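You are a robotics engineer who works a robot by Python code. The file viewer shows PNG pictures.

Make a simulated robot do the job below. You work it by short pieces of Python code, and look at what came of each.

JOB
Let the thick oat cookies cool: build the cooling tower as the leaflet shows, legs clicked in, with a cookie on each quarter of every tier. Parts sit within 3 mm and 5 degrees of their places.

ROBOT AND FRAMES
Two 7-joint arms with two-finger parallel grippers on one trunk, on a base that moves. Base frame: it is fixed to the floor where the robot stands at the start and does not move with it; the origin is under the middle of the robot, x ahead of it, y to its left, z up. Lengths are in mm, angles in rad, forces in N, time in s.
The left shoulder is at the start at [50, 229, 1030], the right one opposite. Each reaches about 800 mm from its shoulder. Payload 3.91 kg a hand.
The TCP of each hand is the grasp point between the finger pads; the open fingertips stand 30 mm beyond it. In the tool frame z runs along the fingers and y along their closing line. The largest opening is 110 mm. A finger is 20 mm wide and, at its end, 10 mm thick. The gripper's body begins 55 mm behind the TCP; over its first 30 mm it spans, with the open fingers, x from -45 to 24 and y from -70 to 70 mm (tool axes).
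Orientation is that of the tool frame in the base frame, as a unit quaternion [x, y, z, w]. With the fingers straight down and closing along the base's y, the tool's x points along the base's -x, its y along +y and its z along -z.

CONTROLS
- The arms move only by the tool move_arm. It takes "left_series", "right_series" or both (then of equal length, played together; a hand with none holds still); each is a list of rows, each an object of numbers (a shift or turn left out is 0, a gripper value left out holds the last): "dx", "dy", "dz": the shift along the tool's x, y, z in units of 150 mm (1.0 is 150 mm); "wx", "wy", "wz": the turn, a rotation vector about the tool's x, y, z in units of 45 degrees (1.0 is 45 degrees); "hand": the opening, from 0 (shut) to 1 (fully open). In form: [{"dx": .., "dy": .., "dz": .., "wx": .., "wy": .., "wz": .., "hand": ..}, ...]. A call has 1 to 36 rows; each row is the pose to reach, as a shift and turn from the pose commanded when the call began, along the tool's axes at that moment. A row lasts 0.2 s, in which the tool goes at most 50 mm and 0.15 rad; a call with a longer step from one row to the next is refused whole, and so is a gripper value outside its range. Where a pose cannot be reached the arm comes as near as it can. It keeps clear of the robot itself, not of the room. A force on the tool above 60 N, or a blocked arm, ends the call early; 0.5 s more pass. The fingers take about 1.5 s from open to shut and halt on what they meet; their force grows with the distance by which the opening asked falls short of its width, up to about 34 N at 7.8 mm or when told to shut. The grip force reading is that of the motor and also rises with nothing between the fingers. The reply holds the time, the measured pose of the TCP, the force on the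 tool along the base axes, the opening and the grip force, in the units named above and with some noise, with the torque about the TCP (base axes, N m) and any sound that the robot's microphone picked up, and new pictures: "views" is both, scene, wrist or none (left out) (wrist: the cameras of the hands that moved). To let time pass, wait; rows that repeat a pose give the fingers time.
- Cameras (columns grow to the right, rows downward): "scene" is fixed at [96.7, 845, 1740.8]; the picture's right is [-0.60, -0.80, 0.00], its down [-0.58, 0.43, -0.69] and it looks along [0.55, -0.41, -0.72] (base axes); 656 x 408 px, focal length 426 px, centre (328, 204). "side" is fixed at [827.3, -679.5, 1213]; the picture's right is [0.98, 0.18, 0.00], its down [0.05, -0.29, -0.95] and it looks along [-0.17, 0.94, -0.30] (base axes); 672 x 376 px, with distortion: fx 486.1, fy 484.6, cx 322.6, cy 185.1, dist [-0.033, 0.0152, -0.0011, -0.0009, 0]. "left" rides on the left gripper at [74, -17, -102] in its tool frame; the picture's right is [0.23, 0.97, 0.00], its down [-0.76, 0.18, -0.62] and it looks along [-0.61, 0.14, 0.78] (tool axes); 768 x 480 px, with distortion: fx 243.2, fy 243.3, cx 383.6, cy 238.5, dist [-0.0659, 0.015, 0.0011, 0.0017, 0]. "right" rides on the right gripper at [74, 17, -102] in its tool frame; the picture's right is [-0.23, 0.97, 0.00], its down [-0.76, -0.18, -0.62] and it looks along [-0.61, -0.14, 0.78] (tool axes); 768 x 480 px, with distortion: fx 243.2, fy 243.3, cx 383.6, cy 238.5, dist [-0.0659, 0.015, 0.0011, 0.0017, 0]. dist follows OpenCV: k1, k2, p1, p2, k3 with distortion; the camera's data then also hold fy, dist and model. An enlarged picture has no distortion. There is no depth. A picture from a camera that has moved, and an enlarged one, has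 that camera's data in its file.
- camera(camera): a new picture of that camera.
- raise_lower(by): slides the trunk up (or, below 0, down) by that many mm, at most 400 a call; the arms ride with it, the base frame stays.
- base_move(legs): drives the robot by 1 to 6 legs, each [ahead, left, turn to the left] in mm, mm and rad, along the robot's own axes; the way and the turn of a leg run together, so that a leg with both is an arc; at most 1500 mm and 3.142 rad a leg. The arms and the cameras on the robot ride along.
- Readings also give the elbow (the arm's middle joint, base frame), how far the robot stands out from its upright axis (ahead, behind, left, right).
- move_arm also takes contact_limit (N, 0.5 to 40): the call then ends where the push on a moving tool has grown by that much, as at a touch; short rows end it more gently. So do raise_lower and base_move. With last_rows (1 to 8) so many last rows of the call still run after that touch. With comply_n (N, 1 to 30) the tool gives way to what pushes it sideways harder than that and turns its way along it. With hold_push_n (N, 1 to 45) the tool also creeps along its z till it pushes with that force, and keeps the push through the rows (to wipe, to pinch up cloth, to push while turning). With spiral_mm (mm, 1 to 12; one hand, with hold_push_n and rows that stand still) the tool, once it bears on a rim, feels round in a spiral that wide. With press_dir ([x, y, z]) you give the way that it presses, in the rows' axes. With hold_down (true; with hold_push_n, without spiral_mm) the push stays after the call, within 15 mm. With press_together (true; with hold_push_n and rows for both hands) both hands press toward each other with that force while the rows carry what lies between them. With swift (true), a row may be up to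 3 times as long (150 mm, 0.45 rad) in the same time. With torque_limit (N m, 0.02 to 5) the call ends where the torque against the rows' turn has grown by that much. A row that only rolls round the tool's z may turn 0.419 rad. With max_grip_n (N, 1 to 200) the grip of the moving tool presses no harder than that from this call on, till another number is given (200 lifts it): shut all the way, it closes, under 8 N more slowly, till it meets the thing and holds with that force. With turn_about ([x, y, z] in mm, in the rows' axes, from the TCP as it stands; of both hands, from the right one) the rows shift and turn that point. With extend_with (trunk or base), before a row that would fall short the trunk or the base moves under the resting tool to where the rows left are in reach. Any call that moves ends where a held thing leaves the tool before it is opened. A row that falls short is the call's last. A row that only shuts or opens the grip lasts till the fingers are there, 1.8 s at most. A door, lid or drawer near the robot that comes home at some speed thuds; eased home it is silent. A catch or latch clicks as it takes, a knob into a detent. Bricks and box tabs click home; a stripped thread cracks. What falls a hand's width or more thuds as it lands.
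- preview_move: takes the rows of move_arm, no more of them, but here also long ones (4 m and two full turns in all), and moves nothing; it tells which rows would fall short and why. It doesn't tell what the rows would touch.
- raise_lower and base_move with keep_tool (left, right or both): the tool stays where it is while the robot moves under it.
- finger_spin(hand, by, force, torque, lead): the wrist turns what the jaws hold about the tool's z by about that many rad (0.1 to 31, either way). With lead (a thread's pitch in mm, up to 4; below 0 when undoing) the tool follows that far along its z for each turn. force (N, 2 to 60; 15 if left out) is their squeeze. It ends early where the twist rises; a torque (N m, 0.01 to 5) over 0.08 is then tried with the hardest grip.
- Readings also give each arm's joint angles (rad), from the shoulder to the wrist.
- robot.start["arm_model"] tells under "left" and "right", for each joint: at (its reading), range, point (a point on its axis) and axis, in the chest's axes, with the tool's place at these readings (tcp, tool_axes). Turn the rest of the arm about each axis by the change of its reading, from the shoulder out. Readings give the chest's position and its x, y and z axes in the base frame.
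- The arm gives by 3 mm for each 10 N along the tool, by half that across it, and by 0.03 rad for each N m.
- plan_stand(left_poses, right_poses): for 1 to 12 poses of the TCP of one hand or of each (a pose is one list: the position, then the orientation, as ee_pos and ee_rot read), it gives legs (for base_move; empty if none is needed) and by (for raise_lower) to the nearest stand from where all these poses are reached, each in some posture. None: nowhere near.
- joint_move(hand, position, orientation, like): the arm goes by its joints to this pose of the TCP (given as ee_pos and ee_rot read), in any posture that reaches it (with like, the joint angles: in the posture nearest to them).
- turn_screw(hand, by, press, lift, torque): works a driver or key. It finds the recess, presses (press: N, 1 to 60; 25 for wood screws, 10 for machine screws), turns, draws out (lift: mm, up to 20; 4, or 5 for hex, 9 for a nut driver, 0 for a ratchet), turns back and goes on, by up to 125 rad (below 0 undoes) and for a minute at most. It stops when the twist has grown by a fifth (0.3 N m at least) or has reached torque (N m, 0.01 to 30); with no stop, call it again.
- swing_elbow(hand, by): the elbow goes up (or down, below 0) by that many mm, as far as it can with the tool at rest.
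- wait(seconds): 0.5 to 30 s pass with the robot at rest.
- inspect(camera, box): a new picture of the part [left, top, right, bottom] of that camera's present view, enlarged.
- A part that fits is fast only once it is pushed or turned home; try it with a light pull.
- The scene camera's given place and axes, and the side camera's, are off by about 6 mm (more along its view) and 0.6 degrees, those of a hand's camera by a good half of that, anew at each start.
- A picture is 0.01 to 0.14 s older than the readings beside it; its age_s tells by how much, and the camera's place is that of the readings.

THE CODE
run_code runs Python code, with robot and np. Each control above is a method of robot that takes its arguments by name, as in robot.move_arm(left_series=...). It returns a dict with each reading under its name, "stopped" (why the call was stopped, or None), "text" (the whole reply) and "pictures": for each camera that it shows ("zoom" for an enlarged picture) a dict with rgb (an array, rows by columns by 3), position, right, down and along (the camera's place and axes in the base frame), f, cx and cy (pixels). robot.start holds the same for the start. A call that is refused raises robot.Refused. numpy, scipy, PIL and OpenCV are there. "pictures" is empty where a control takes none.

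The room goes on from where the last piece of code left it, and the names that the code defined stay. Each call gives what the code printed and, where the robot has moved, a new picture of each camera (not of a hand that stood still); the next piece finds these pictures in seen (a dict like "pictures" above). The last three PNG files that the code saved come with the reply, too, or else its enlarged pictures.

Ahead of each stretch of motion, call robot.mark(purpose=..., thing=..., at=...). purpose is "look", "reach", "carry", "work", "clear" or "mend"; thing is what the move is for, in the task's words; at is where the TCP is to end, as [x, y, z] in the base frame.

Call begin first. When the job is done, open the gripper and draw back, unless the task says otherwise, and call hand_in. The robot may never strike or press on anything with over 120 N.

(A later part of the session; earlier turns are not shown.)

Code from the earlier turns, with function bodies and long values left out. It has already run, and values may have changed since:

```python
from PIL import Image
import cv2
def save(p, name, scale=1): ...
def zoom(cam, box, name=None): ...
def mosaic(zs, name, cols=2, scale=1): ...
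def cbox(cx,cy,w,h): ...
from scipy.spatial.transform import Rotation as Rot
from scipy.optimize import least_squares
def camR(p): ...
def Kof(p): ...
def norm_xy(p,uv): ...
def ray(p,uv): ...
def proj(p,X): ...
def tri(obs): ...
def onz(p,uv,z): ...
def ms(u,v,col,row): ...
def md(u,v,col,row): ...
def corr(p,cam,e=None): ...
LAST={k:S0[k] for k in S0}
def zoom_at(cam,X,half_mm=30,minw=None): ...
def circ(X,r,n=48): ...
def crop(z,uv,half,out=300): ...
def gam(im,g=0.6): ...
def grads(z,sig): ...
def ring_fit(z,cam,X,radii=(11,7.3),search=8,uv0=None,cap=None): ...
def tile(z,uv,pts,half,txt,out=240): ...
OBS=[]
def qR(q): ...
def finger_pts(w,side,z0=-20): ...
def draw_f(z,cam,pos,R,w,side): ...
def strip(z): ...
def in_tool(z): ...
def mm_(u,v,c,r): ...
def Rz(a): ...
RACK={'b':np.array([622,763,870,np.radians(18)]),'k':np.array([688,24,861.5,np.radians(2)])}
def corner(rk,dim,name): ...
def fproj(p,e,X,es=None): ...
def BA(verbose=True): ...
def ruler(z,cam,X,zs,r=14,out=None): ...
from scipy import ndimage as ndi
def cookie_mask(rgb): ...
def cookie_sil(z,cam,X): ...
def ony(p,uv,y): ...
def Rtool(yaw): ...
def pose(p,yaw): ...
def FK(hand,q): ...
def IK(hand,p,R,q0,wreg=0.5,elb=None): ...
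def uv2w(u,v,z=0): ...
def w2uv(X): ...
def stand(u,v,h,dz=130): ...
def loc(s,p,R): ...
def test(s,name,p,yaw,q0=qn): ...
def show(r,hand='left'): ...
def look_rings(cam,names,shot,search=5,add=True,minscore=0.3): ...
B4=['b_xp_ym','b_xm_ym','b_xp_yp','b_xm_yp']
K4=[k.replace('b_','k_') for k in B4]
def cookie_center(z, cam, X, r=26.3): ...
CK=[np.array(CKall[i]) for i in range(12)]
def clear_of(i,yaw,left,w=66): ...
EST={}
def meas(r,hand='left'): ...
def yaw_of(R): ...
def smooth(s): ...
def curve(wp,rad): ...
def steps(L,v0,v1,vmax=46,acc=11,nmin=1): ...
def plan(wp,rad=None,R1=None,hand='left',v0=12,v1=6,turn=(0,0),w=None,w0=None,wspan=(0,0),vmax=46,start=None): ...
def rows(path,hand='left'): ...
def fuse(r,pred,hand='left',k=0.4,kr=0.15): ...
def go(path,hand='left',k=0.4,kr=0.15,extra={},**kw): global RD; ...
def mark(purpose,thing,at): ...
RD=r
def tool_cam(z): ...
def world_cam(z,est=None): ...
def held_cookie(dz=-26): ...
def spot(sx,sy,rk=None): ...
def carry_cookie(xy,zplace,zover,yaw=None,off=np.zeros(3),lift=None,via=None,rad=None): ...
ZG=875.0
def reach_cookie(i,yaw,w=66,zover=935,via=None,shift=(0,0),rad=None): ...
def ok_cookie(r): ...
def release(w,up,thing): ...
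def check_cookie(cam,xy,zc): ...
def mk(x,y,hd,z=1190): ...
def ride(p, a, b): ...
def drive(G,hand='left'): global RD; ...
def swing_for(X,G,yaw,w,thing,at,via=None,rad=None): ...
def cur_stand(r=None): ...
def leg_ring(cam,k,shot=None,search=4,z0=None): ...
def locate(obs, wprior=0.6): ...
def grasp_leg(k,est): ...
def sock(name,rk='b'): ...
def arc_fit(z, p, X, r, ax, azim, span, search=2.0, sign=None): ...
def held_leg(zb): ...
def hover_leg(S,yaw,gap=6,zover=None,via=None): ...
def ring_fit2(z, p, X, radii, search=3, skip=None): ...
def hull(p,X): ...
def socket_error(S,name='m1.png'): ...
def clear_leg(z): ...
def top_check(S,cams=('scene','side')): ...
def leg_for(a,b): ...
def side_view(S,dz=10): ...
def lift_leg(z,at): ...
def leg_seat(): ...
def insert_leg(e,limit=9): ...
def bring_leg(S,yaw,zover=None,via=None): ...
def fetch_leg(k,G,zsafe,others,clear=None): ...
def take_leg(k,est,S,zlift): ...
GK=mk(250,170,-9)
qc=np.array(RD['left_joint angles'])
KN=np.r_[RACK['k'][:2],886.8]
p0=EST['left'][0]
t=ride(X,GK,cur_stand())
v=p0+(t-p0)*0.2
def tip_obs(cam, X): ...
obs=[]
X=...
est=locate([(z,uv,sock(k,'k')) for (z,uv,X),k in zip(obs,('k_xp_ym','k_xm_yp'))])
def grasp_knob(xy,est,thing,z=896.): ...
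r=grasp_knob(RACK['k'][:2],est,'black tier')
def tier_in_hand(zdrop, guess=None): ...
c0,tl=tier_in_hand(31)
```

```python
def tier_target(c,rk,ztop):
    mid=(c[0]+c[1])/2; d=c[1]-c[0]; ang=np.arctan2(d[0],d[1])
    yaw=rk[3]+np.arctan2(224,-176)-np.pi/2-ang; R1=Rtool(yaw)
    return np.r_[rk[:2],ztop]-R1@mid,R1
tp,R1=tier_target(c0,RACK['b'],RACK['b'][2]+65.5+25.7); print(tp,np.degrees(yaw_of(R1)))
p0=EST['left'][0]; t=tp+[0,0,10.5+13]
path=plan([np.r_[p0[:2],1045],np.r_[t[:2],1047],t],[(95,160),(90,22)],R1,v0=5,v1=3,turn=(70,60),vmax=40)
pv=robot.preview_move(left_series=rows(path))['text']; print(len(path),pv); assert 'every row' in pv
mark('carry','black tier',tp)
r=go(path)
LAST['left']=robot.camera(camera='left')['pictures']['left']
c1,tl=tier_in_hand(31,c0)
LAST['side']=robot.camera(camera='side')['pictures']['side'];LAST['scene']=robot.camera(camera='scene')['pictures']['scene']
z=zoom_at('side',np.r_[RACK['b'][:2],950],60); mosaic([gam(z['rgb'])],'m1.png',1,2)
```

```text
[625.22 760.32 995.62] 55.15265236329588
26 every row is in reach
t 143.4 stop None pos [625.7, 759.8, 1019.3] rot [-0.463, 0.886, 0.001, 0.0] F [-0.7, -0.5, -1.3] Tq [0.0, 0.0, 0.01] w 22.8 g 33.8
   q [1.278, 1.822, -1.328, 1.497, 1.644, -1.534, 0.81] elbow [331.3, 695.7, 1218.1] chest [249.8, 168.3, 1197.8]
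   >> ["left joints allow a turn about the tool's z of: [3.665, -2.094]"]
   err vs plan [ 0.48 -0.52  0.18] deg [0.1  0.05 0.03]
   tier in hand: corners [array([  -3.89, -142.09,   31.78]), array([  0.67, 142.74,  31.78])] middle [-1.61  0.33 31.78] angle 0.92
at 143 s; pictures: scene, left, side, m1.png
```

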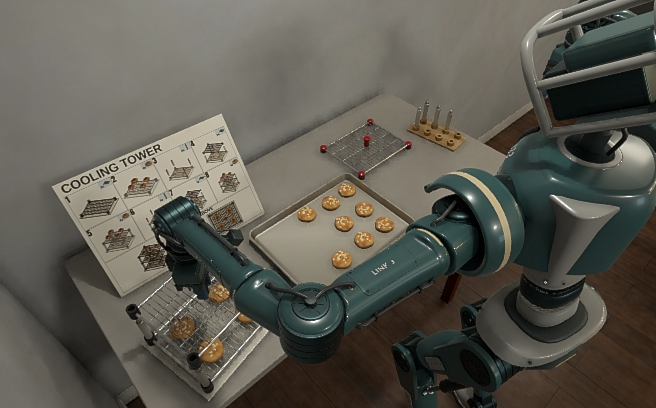

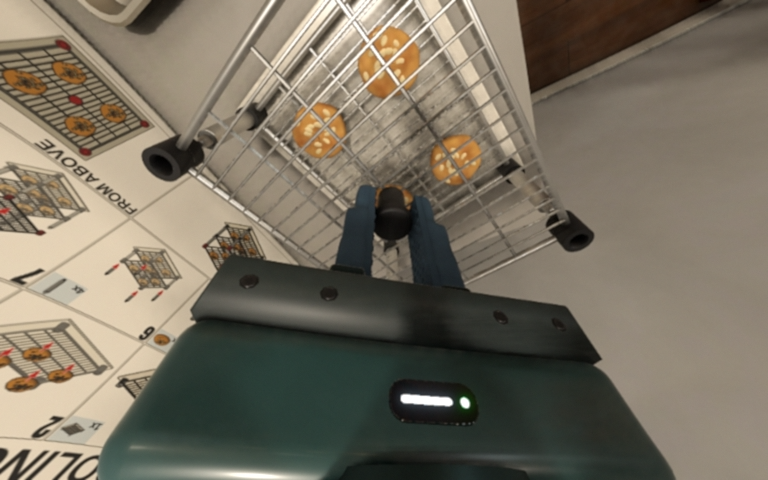

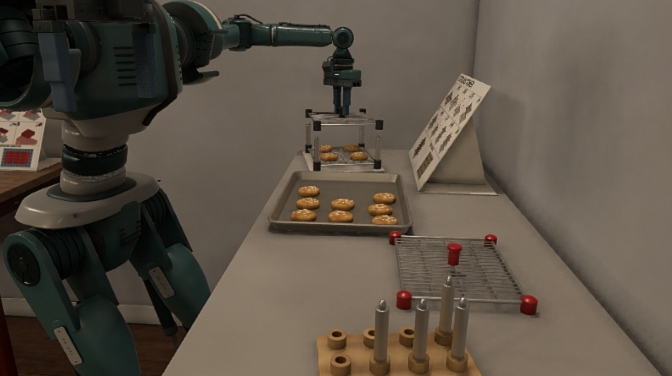

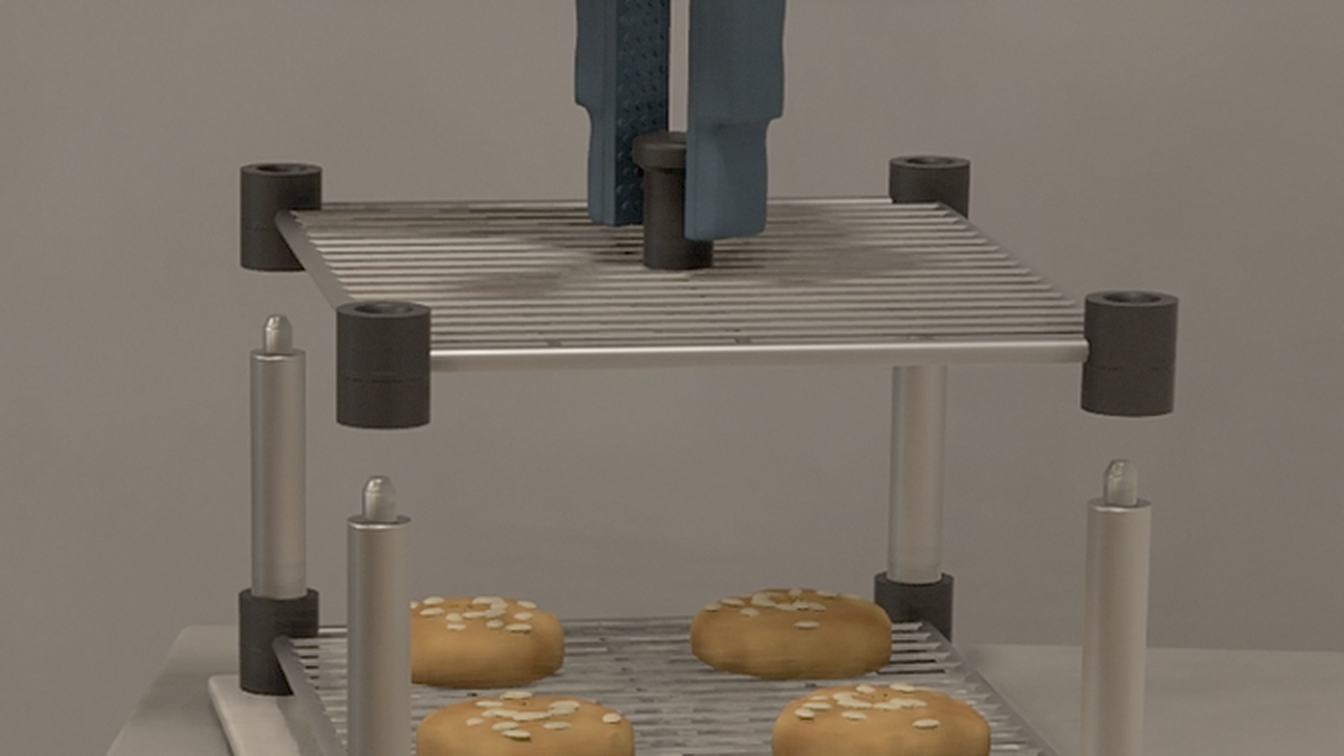

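```python
def fit_tier(guess,views,radii=(10.7,7.1),tilt=True):
    ob=[];tl=[]
    for cam,k in views:
        X=corner(guess,np.array([176.,224.]),k); z=zoom_at(cam,X); uv,s,sc_,pts=ring_fit(z,cam,X,radii,search=4); p=corr(z,cam)
        d=np.dot(X-p['position'],p['along']); tl.append(tile(z,uv,pts,20*z['f']/d,f'{cam} {k} {s:.2f} {sc_:.2f}'))
        if sc_>0.35: ob.append((p,uv,k,d))
    def f(x):
        out=[]
        for p,uv,k,d in ob:
            loc_=corner(np.zeros(4),np.array([176.,224.]),k); X=x[:3]+Rot.from_rotvec([x[4],x[5],0]).as_matrix()@Rz(x[3])@loc_
            out.append((proj(p,X)[0]-uv)*d/p['f'])
        out.append(x[4:]*(10 if tilt else 1e4)); return np.concatenate(out)
    s=least_squares(f,np.r_[guess,0,0],x_scale=[1,1,1,.01,.01,.01]); x=s.x
    print('   tier',x[:3],'yaw %.2f'%np.degrees(x[3]),'tilt',np.degrees(x[4:]),'off base',x[:2]-RACK['b'][:2],'%.2f deg'%np.degrees(x[3]-RACK['b'][3]),'res',np.abs(s.fun).max().round(2),'n',len(ob))
    return x,tl
g=RACK['b']+[0,0,91.2+23.5,0]
x,tl=fit_tier(g,[('side',k) for k in K4]+[('scene','k_xp_yp'),('scene','k_xm_yp')]); mosaic(tl,'m1.png',6)
```

```text
tier [627.2  762.03 987.64] yaw 17.87 tilt [-0.12  0.33] off base [1.29 0.23] -0.06 deg res 0.23 n 6
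at 143 s; pictures: m1.png
```

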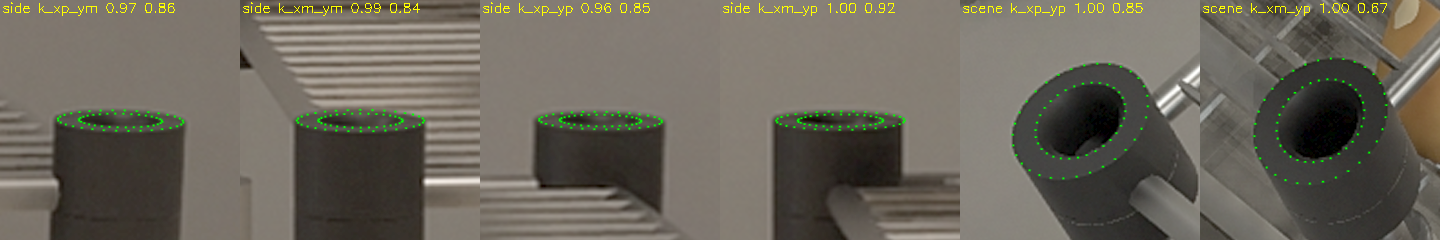

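```python
def seat_tier(x,ztop,thing,limit=8):
    p0,R0=EST['left']; dR=Rot.from_rotvec([-x[4],-x[5],RACK['b'][3]-x[3]]).as_matrix(); R1=dR@R0
    c=x[:3]; D=c[2]-ztop; dxy=np.r_[RACK['b'][:2]-(p0+dR@(c-p0))[:2],0]; print('correction',dxy,'down',D)
    ds=[4,D-14,D-10,D-6.5,D-3.5,D-1,D+1.5,D+4,D+6.5]
    mark('carry',thing,p0+dxy-[0,0,D])
    r=go([(p0+dxy+[0,0,-d],R1,None) for d in ds],contact_limit=limit)
    print('went down %.1f of %.1f'%(p0[2]-r['left_ee_pos'][2],D),'SNAP' if 'snap' in r['text'] else 'no snap'); return r
r=seat_tier(x,RACK['b'][2]+91.2,'black tier')
x2,tl=fit_tier(RACK['b']+[0,0,91.5,0],[('side',k) for k in K4]+[('scene','k_xp_yp'),('scene','k_xm_yp')])
z=zoom_at('side',np.r_[RACK['b'][:2],950],60); mosaic([gam(z['rgb'])],'m1.png',1,2)
```

```text
correction [-1.47 -0.29  0.  ] down 23.80179998227925
t 145.7 stop stopped in row 9 (left hand): the force on the tool changed by as much as was asked; the commanded pose now lies on the row's line, as far along as the tool got pos [625.0, 761.4, 995.4] rot [-0.463, 0.886, -0.001, 0.003] F [0.5, -0.1, 0.4] Tq [0.02, -0.03, -0.04] w 22.8 g 33.2
   q [1.246, 1.829, -1.365, 1.511, 1.658, -1.459, 0.813] elbow [331.1, 696.6, 1216.5] chest [250.7, 167.8, 1192.9]
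   >> ["left joints allow a turn about the tool's z of: [3.84, -2.094]", "stopped in row 9 (left hand): the force on the tool changed by as much as was asked; the commanded pose now lies on the row's line, as far along as the tool got"]
   err vs plan [1.06 1.58 6.51] deg [-0.08 -0.03 -0.03]
went down 23.8 of 23.8 no snap
   tier [625.55 761.12 964.79] yaw 17.90 tilt [-0.03  0.09] off base [-0.36 -0.69] -0.03 deg res 0.19 n 6
at 146 s; pictures: scene, left, side, m1.png
```

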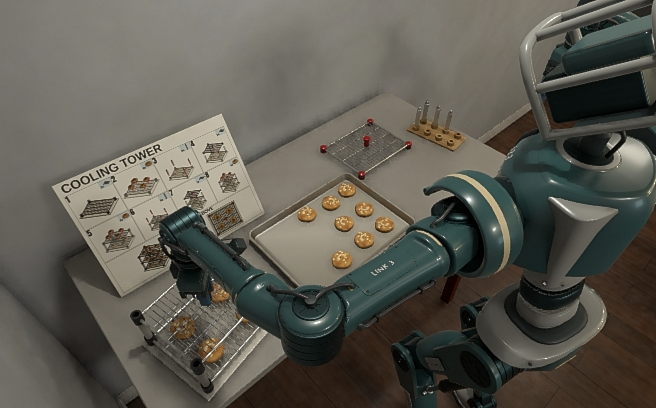

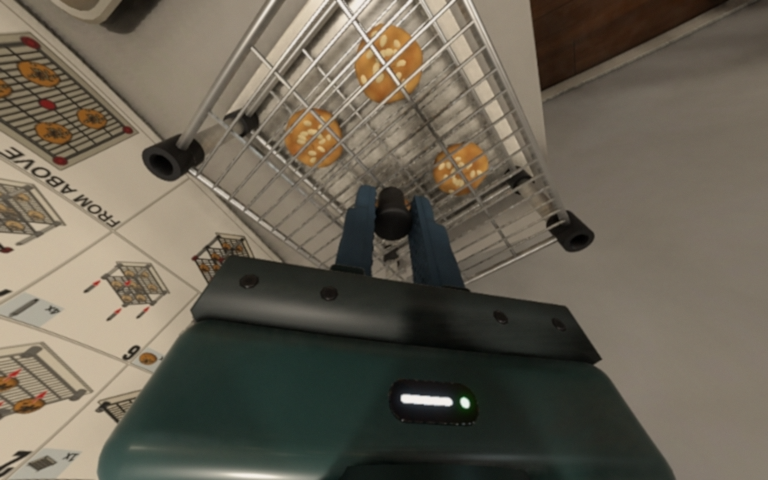

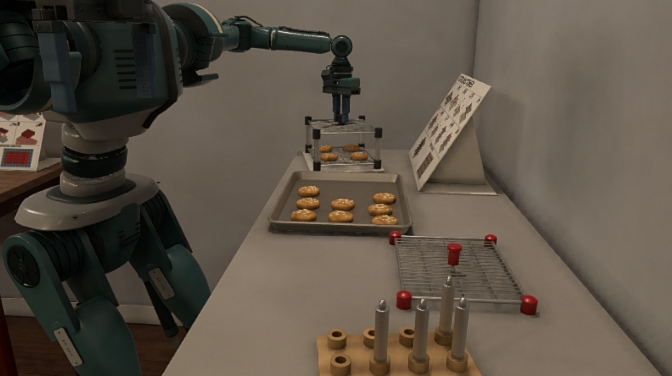

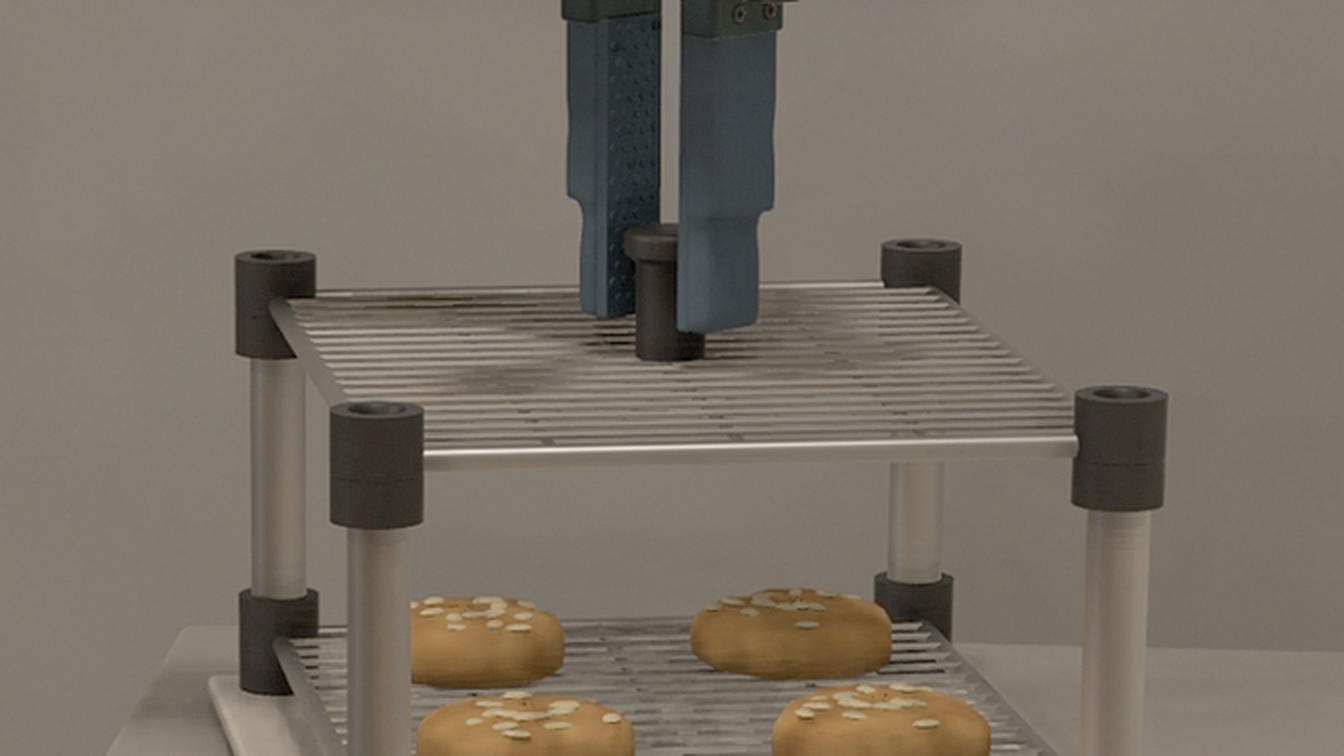

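```python
p0,R0=EST['left']
mark('work','black tier',p0)
r=go([(p0+[0,0,-d],R0,None) for d in (3,6,8.5,10.5,12)],contact_limit=26)
x3,tl=fit_tier(RACK['b']+[0,0,92,0],[('side',k) for k in K4]+[('scene','k_xp_yp'),('scene','k_xm_yp')])
```

```text
t 147.1 stop None pos [624.8, 761.2, 995.0] rot [-0.464, 0.886, -0.002, 0.011] F [1.5, 2.4, 23.3] Tq [0.04, -0.04, 0.01] w 22.8 g 33.4
   q [1.243, 1.834, -1.372, 1.515, 1.66, -1.436, 0.813] elbow [329.4, 696.4, 1217.6] chest [248.7, 164.7, 1192.7]
   >> ["left joints allow a turn about the tool's z of: [3.84, -2.094]"]
   err vs plan [-0.2 -0.2 11.6] deg [ 0.26 -0.89  0.07]
   tier [625.5  761.06 964.79] yaw 17.89 tilt [0.   0.13] off base [-0.41 -0.74] -0.04 deg res 0.12 n 6
at 147 s; pictures: scene, side, 382_zoom.png, 383_zoom.png, 384_zoom.png
```

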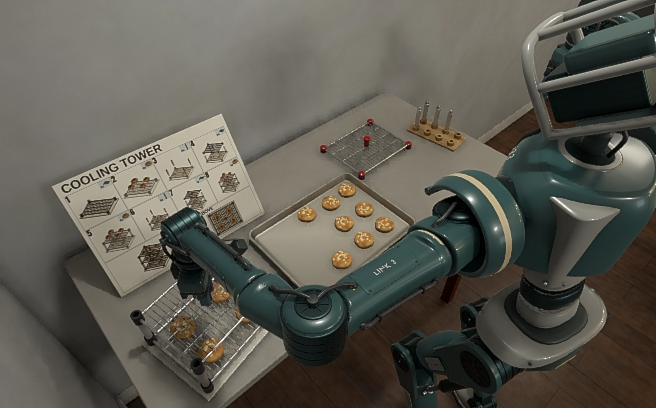

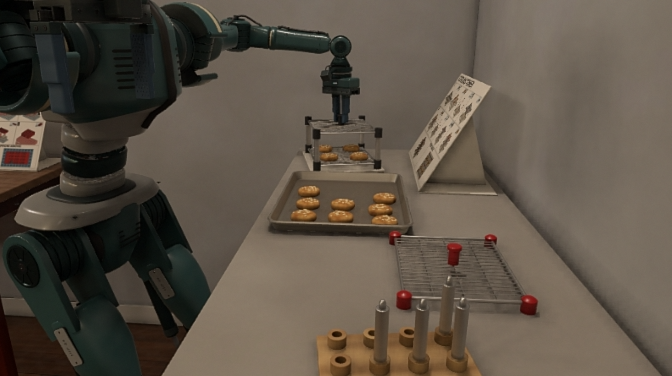

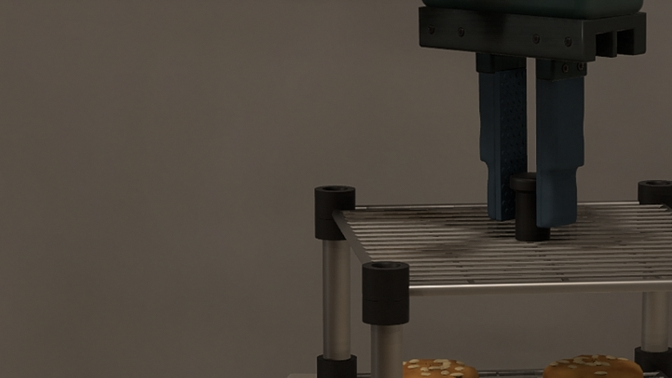

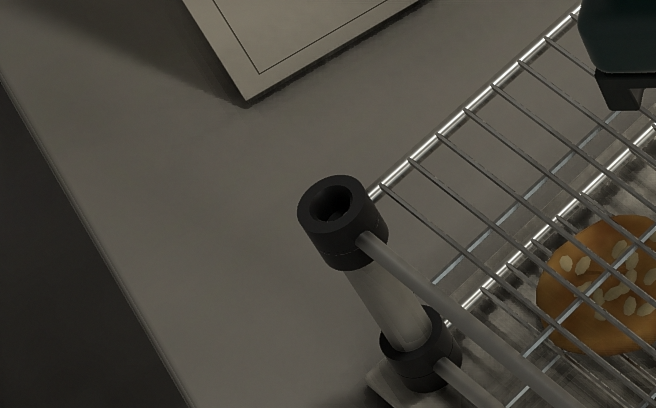

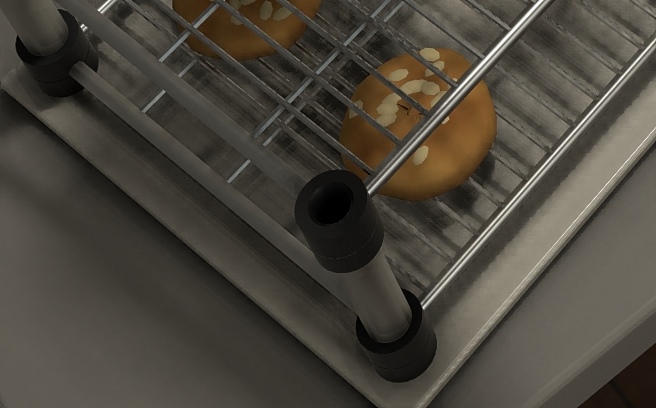

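```python
EST['left']=(p0+[0,0,-12],R0)
RACK['m']=np.r_[625.6,761.3,964.7,RACK['b'][3]]
floor=np.float32([[575,200],[542,543],[799,564],[834,219]])
left=[0,1,2,3,4,5,6,8]
for i in (8,6,4,5,3,1,0,2):
    print(i,CK[i][:2],[(d,int(clear_of(i,np.radians(d),left,64))) for d in range(-40,61,10)]); left.remove(i)
def tower_gap(path,top,below=32,margin=45):
    g=[]
    for p,R,w in path:
        l=Rz(-RACK['b'][3])@(p-RACK['b'][:3])
        if abs(l[0])<99+margin and abs(l[1])<123+margin: g.append(round(p[2]-below-top))
    return g
t=p0+[0,0,38]
path=[(p0+[0,0,-4],R0,None),(p0,R0,None),(p0,R0,42)]+plan([t],v0=10,v1=14,w=48,start=(p0,R0))
mark('clear','black tier',t); r=go(path,k=0.2)
pp=plan([np.r_[CK[8][:2]+[0,120],1035],np.r_[CK[8][:2],985],np.r_[CK[8][:2],875]],[80,(60,60)],Rtool(.4),v0=16,v1=3); print(tower_gap(pp,965,30))
r=reach_cookie(8,22,w=66,zover=1000,via=[np.r_[CK[8][:2]+[8,130],1035]],rad=[80,(60,70)])
off,t0=held_cookie(); Image.fromarray(t0).save('m1.png')
assert ok_cookie(r) and np.abs(off[:2]).max()<3
def carry_up(xy,zplace,zover,top,yaw,off):
    p0,R0=EST['left']; R1=Rtool(np.radians(yaw)); t=np.r_[xy-(R1@np.r_[off[:2],0])[:2],zplace]
    path=plan([np.r_[p0[:2],zover],np.r_[t[:2],zover],t],[(zover-p0[2]-25,120),(70,30)],R1,v0=9,v1=3,turn=(45,35))
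    pv=robot.preview_move(left_series=rows(path))['text']; g=tower_gap(path,top); print(len(path),pv,'gaps',g); assert 'every row' in pv and g[0]>20
    mark('carry','cookie',t); return go(path)
r=carry_up(spot(1,1,RACK['m']),987.7,1040,965,30,off*[.6,0,0])
```

```text
8 [596.98 423.57] [(-40, 6), (-30, 10), (-20, 16), (-10, 20), (0, 19), (10, 20), (20, 19), (30, 16), (40, 11), (50, 6), (60, 3)]
6 [781.28 404.75] [(-40, -3), (-30, 1), (-20, 6), (-10, 11), (0, 12), (10, 11), (20, 12), (30, 7), (40, 1), (50, -2), (60, -6)]
4 [690.75 341.35] [(-40, 19), (-30, 15), (-20, 11), (-10, 9), (0, 10), (10, 10), (20, 9), (30, 11), (40, 15), (50, 19), (60, 13)]
5 [612.85 334.48] [(-40, 13), (-30, 15), (-20, 11), (-10, 9), (0, 10), (10, 10), (20, 9), (30, 11), (40, 15), (50, 13), (60, 10)]
3 [776.11 323.06] [(-40, 10), (-30, 12), (-20, 6), (-10, 2), (0, 1), (10, 2), (20, 2), (30, 2), (40, 5), (50, 10), (60, 7)]
1 [698.38 261.65] [(-40, 15), (-30, 12), (-20, 10), (-10, 9), (0, 9), (10, 9), (20, 9), (30, 10), (40, 12), (50, 16), (60, 14)]
0 [789.96 251.96] [(-40, 0), (-30, -4), (-20, -6), (-10, -7), (0, -6), (10, -6), (20, -7), (30, -6), (40, -3), (50, 0), (60, 0)]
2 [620.24 254.74] [(-40, 13), (-30, 10), (-20, 8), (-10, 8), (0, 8), (10, 8), (20, 8), (30, 9), (40, 11), (50, 13), (60, 10)]
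t 149.5 stop None pos [625.4, 757.8, 1032.1] rot [-0.465, 0.885, -0.003, 0.003] F [-0.1, 0.3, 0.4] Tq [-0.02, -0.03, -0.01] w 47.7 g 0.1
   q [1.257, 1.834, -1.26, 1.51, 1.655, -1.574, 0.817] elbow [330.6, 693.7, 1216.0] chest [249.1, 168.2, 1191.9]
   >> ["left joints allow a turn about the tool's z of: [3.84, -2.094]"]
   err vs plan [ 0.4 -3.6 -1.3] deg [-0.27 -0.14  0.23]
[38, 38, 39, 39, 39]
14 every row is in reach
t 154.3 stop None pos [596.6, 422.5, 876.4] rot [-0.191, 0.982, -0.001, -0.001] F [0.9, -1.3, -0.5] Tq [0.04, -0.02, 0.02] w 52.3 g 8.0
   q [0.984, 1.379, -1.447, 2.274, 1.189, -1.304, 1.489] elbow [455.2, 671.4, 1148.8] chest [249.8, 168.5, 1194.1]
   >> ["left joints allow a turn about the tool's z of: [4.538, -1.396]"]
   err vs plan [-0.38 -1.07  1.4 ] deg [-0.13  0.09  0.01]
cookie in hand (tool axes) [ 3.98  0.2  26.  ] area 1.13
Traceback (most recent call last):
  File "code58", line 19, in <module>
    assert ok_cookie(r) and np.abs(off[:2]).max()<3
           ^^^^^^^^^^^^^^^^^^^^^^^^^^^^^^^^^^^^^^^^
AssertionError
at 154 s; pictures: scene, left, side, m1.png
```

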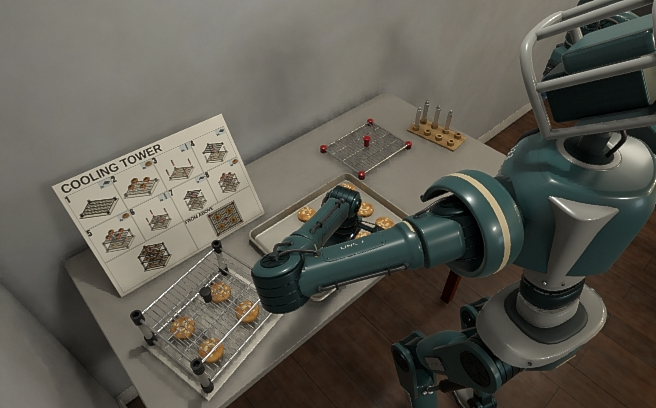

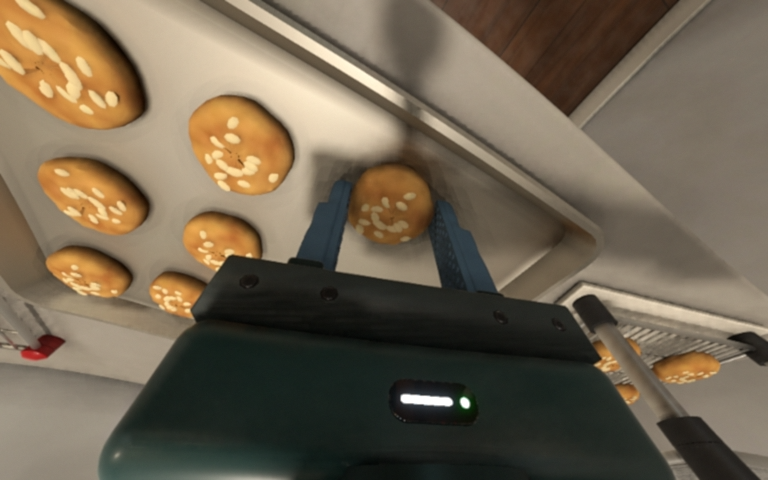

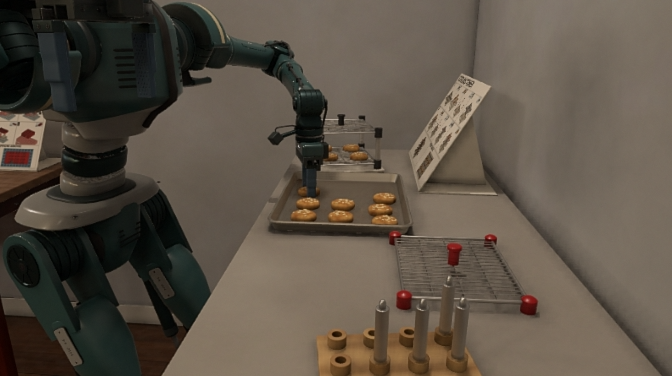

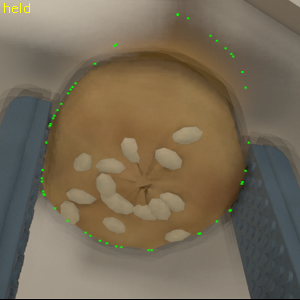

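```python
def cookie_mask(rgb):
    hsv=cv2.cvtColor(cv2.GaussianBlur(rgb.astype(np.uint8),(0,0),1.0),cv2.COLOR_RGB2HSV).astype(int)
    hue=(hsv[...,0]>6)&(hsv[...,0]<26)&(hsv[...,2]>28); h,w=hue.shape
    core=hsv[...,1][hue&(hsv[...,1]>112)]; thr=max(112,np.percentile(core,60)-28)
    m=(hsv[...,1]>thr)&hue
    m=ndi.binary_opening(m,iterations=1); m=ndi.binary_closing(m,iterations=2)
    return ndi.binary_opening(ndi.binary_fill_holes(m),iterations=3)
off,t0=held_cookie(-27); Image.fromarray(t0).save('m1.png')
def carry_up(xy,zplace,zover,top,yaw,off):
    p0,R0=EST['left']; R1=Rtool(np.radians(yaw)); t=np.r_[xy-(R1@np.r_[off[:2],0])[:2],zplace]
    path=plan([np.r_[p0[:2],zover],np.r_[t[:2],zover],t],[(zover-p0[2]-25,120),(70,30)],R1,v0=9,v1=3,turn=(45,35))
    pv=robot.preview_move(left_series=rows(path))['text']; g=tower_gap(path,top); print(len(path),pv,'gaps',g); assert 'every row' in pv and g[0]>20
    mark('carry','cookie',t); return go(path)
assert np.abs(off[:2]).max()<2
r=carry_up(spot(1,1,RACK['m']),988.3,1040,965,30,off*[.6,0,0])
```

```text
cookie in hand (tool axes) [ 1.55 -0.01 27.  ] area 1.07
17 every row is in reach gaps [43, 43, 43, 43, 43, 39, 25, 6, -6, -9]
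t 158.0 stop None pos [650.9, 829.0, 989.5] rot [-0.258, 0.966, -0.001, 0.005] F [-0.4, 1.1, 3.9] Tq [0.01, 0.01, 0.06] w 52.3 g 8.3
   q [1.203, 1.655, -1.316, 1.084, 1.653, -1.478, 0.115] elbow [382.8, 694.6, 1200.5] chest [250.0, 168.1, 1195.3]
   >> ["left joints allow a turn about the tool's z of: [2.967, -2.793]"]
   err vs plan [-0.13  0.41  1.2 ] deg [ 0.04 -0.58 -0.09]
at 158 s; pictures: scene, left, side, m1.png
```

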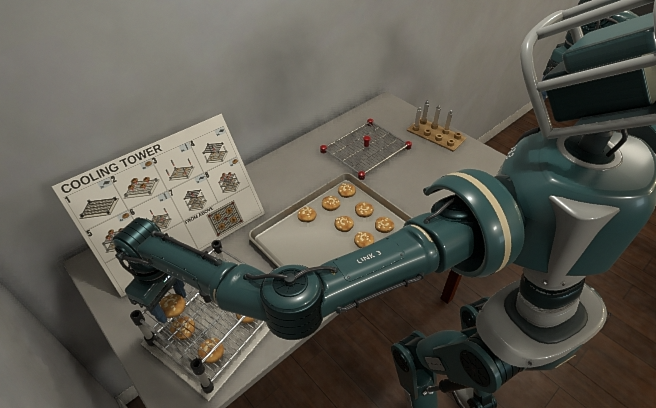

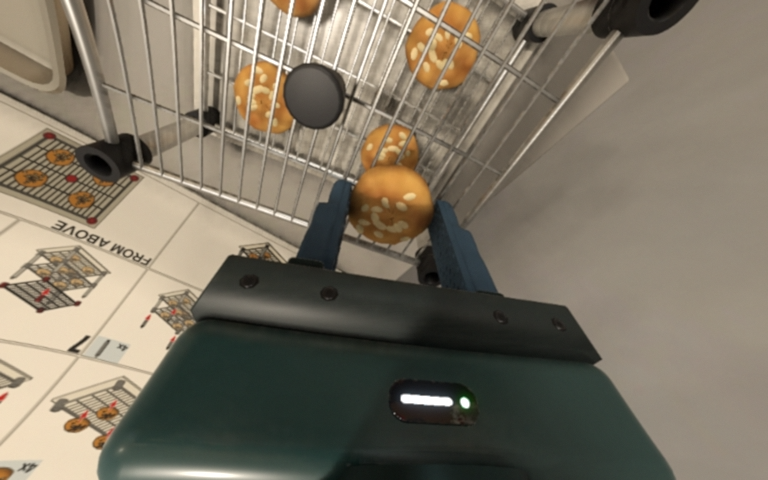

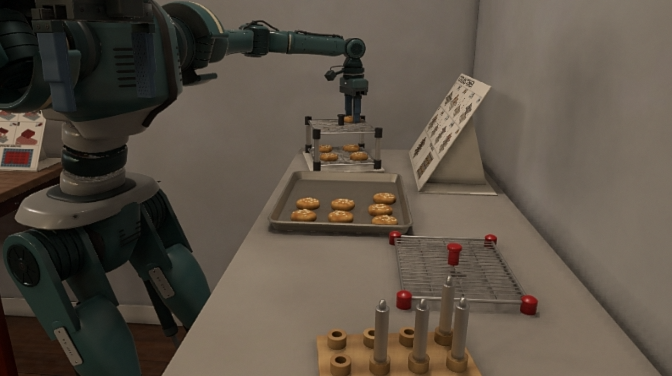

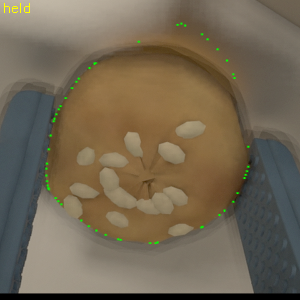

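```python
def pick_off(i,r):
    p=0.5*(EST['left'][0]+np.array(r['left_ee_pos'])); o=EST['left'][1].T@(np.r_[CK[i][:2],p[2]]-p); print('   pick offset',o[:2],'z',p[2]); return np.array([o[0],0,0]),p[2]
def back_to_cookie(i,yaw,zhigh,top,w=66,shift=(0,0)):
    p0=EST['left'][0]; c=CK[i][:2]+shift; d=p0[:2]-c; d/=np.linalg.norm(d)
    via=[np.r_[c+d*130,zhigh]]; zo=zhigh-35
    pp=plan(via+[np.r_[c,zo],np.r_[c,ZG]],[80,(60,zo-ZG-45)],v0=16,v1=3); g=tower_gap(pp,top,30); print('gaps',g); assert min(g+[99])>15
    return reach_cookie(i,yaw,w=w,zover=zo,via=via,rad=[80,(60,zo-ZG-45)],shift=shift)
r=release(64,45,'cookie')
r=back_to_cookie(6,12,1036,987); assert ok_cookie(r)
off,zp=pick_off(6,r); _,t0=held_cookie(); Image.fromarray(t0).save('m1.png')
r=carry_up(spot(-1,1,RACK['m']),zp+113.3,1042,965,30,off)
```

```text
t 159.9 stop None pos [650.0, 826.7, 1033.3] rot [-0.258, 0.966, 0.0, 0.004] F [-0.8, 0.9, -0.3] Tq [-0.03, 0.01, -0.02] w 64.2 g 0.1
   q [1.251, 1.665, -1.201, 1.096, 1.574, -1.623, 0.122] elbow [379.4, 694.4, 1203.6] chest [250.3, 168.6, 1195.2]
   >> ["left joints allow a turn about the tool's z of: [3.142, -2.793]"]
   err vs plan [-0.98 -2.05 -0.48] deg [ 0.11 -0.36 -0.08]
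gaps [17, 17, 17, 18, 18, 18]
17 every row is in reach
t 164.8 stop None pos [781.3, 404.9, 873.8] rot [-0.104, 0.995, 0.002, 0.0] F [0.3, 0.4, -0.3] Tq [-0.02, 0.03, 0.04] w 52.6 g 5.6
   q [1.096, 0.942, -1.306, 1.552, 1.299, -1.445, 0.962] elbow [552.5, 592.7, 1106.6] chest [250.5, 167.8, 1193.7]
   >> ["left joints allow a turn about the tool's z of: [3.84, -2.094]"]
   err vs plan [ 0.02  0.15 -1.2 ] deg [ 0.23  0.02 -0.07]
   pick offset [ 0.03 -0.1 ] z 874.16
cookie in hand (tool axes) [-1.55 -1.   26.  ] area 1.01
18 every row is in reach gaps [45, 45, 45, 45, 40, 25, 5, -7, -10]
t 168.7 stop None pos [567.2, 800.1, 987.5] rot [-0.257, 0.966, -0.001, -0.003] F [0.1, 0.3, -0.3] Tq [-0.01, 0.0, 0.05] w 52.6 g 5.0
   q [1.211, 1.963, -1.438, 1.489, 1.726, -1.389, 0.206] elbow [295.5, 691.9, 1228.4] chest [251.0, 169.1, 1192.6]
   >> ["left joints allow a turn about the tool's z of: [3.142, -2.793]"]
   err vs plan [ 0.67 -0.95  0.04] deg [-0.2  0.3 -0.2]
at 169 s; pictures: scene, left, side, m1.png
```

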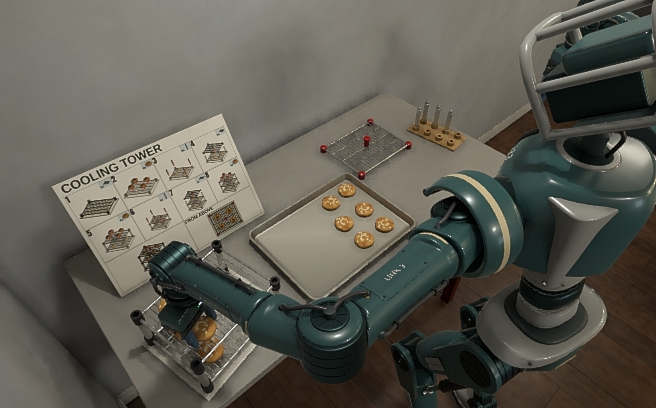

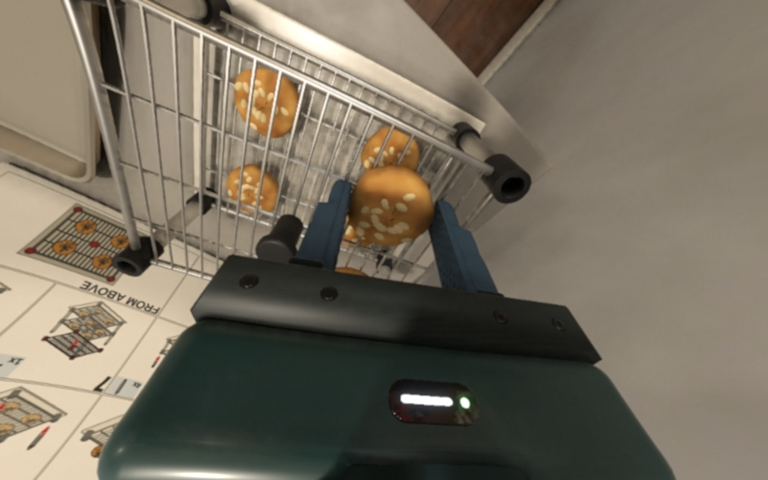

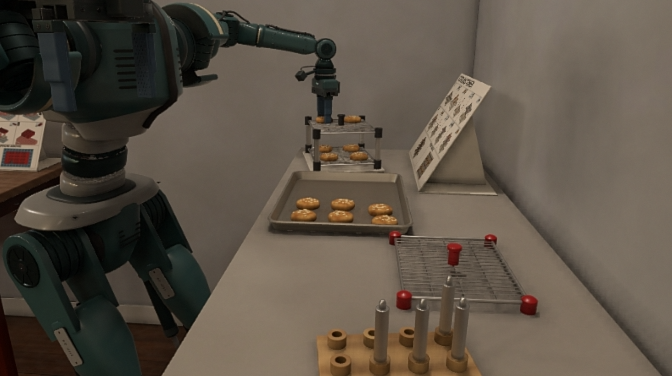

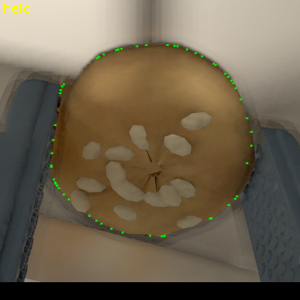

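```python
r=release(64,46,'cookie')
r=back_to_cookie(4,25,1036,987); assert ok_cookie(r)
off,zp=pick_off(4,r); o2,t0=held_cookie(); 
LAST['left']=robot.camera(camera='left')['pictures']['left']
zc=zoom_at('left',CK[0],60); zc_est=EST['left']; mosaic([t0,gam(zc['rgb'])],'m1.png',2)
r=carry_up(spot(1,-1,RACK['m']),zp+113.1,1030,965,25,off)
```

```text
t 170.3 stop None pos [565.2, 800.4, 1034.7] rot [-0.257, 0.966, -0.001, -0.003] F [0.0, 0.8, -0.2] Tq [0.01, -0.01, -0.02] w 64.0 g 0.1
   q [1.29, 1.974, -1.353, 1.491, 1.684, -1.545, 0.213] elbow [286.5, 692.5, 1231.1] chest [249.3, 167.3, 1198.4]
   >> ["left joints allow a turn about the tool's z of: [3.142, -2.793]"]
   err vs plan [-1.6  -0.27  1.22] deg [-0.17  0.26 -0.17]
gaps [17, 17, 17, 18, 18, 18]
17 every row is in reach
t 175.4 stop None pos [690.6, 342.2, 873.6] rot [-0.217, 0.976, -0.001, 0.0] F [0.1, 0.1, 2.9] Tq [0.0, 0.01, -0.01] w 53.1 g 5.0
   q [1.056, 0.972, -1.37, 1.929, 1.223, -1.457, 1.548] elbow [543.8, 601.0, 1101.3] chest [250.3, 168.9, 1195.0]
   >> ["left joints allow a turn about the tool's z of: [4.538, -1.396]"]
   err vs plan [-0.15  0.85 -1.4 ] deg [-0.11 -0.02  0.07]
   pick offset [ 0.16 -0.58] z 874.02
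cookie in hand (tool axes) [ 1.01 -0.35 26.  ] area 1.06
16 every row is in reach gaps [33, 31, 21, 5, -7, -10]
t 179.0 stop None pos [685.1, 720.1, 987.8] rot [-0.217, 0.976, 0.0, 0.001] F [0.3, -0.8, 2.8] Tq [0.01, 0.0, -0.03] w 53.1 g 4.8
   q [1.086, 1.649, -1.176, 1.45, 1.618, -1.485, 0.408] elbow [387.9, 690.1, 1200.3] chest [250.3, 168.2, 1192.3]
   >> ["left joints allow a turn about the tool's z of: [3.316, -2.443]"]
   err vs plan [ 0.26 -1.53  0.68] deg [ 0.02 -0.11  0.07]
at 179 s; pictures: scene, left, side, m1.png
```

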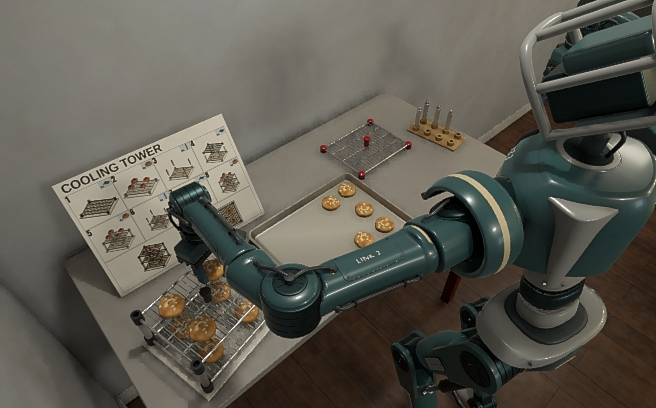

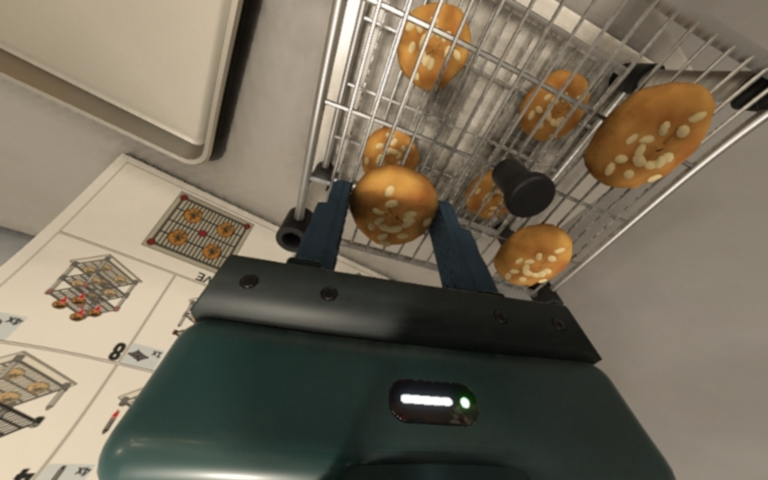

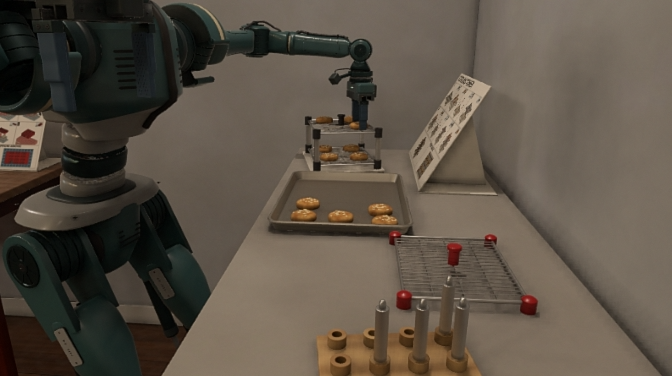

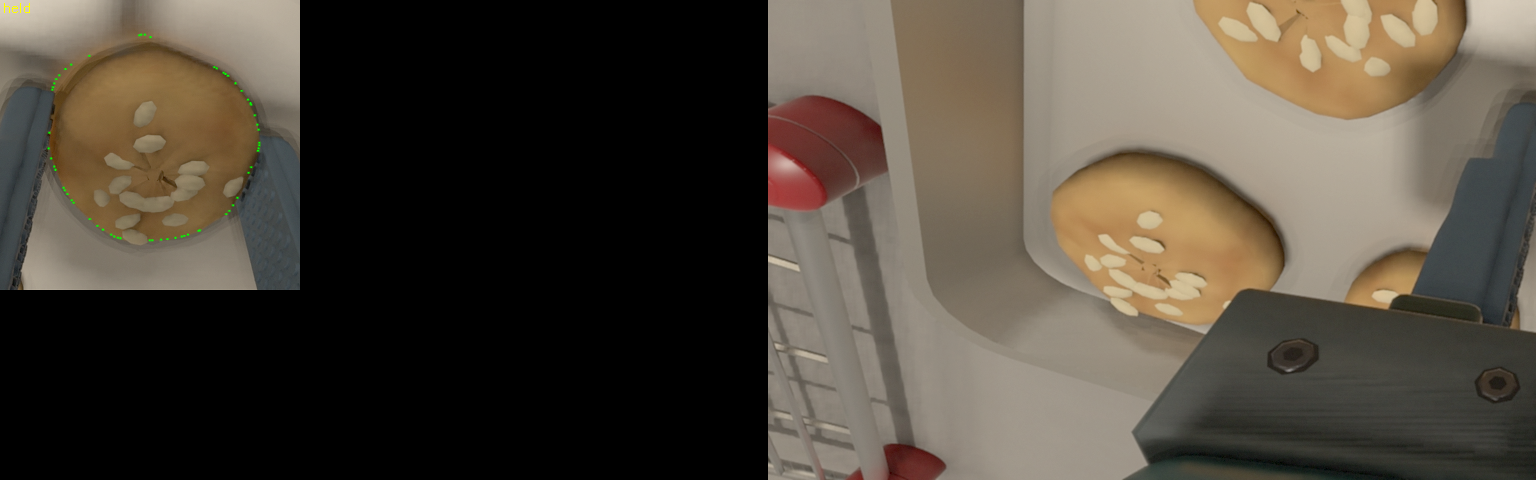

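```python
ZG=876.2
r=release(64,40,'cookie')
r=back_to_cookie(5,25,1030,975); assert ok_cookie(r)
off,zp=pick_off(5,r); o2,t0=held_cookie(-27); Image.fromarray(t0).save('m1.png')
r=carry_up(spot(-1,-1,RACK['m']),zp+113.2,1032,965,20,off)
```

```text
t 180.5 stop None pos [684.3, 721.5, 1027.2] rot [-0.217, 0.976, 0.0, 0.001] F [0.3, 0.9, 0.1] Tq [-0.01, -0.03, -0.01] w 63.9 g 0.0
   q [1.131, 1.651, -1.091, 1.449, 1.599, -1.614, 0.408] elbow [381.2, 692.5, 1204.8] chest [250.5, 168.4, 1192.2]
   >> ["left joints allow a turn about the tool's z of: [3.316, -2.443]"]
   err vs plan [-0.65  0.48 -0.19] deg [ 0.02 -0.1   0.06]
gaps [23, 23, 23, 24]
15 every row is in reach
t 185.1 stop None pos [614.5, 335.2, 876.3] rot [-0.218, 0.976, 0.0, -0.001] F [0.5, 1.0, 0.0] Tq [0.02, 0.02, 0.01] w 52.9 g 3.6
   q [0.902, 1.04, -1.292, 2.211, 1.127, -1.52, 1.738] elbow [516.9, 615.0, 1090.5] chest [249.5, 167.6, 1193.5]
   >> ["left joints allow a turn about the tool's z of: [4.887, -1.222]"]
   err vs plan [1.65 0.72 0.1 ] deg [-0.02  0.11  0.18]
   pick offset [1.26 0.03] z 876.27
cookie in hand (tool axes) [ 1.64 -2.06 27.  ] area 1.03
16 every row is in reach gaps [35, 35, 32, 23, 6, -5, -8]
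t 188.5 stop None pos [601.3, 695.2, 990.6] rot [-0.173, 0.985, 0.0, 0.001] F [0.8, -0.1, 2.1] Tq [-0.04, 0.01, 0.01] w 52.7 g 4.2
   q [1.045, 1.948, -1.251, 1.819, 1.71, -1.354, 0.398] elbow [304.6, 692.4, 1238.6] chest [249.7, 167.9, 1186.8]
   >> ["left joints allow a turn about the tool's z of: [3.316, -2.618]"]
   err vs plan [-0.86  0.29  1.13] deg [ 0.02 -0.11 -0.08]
at 189 s; pictures: scene, left, side, m1.png
```

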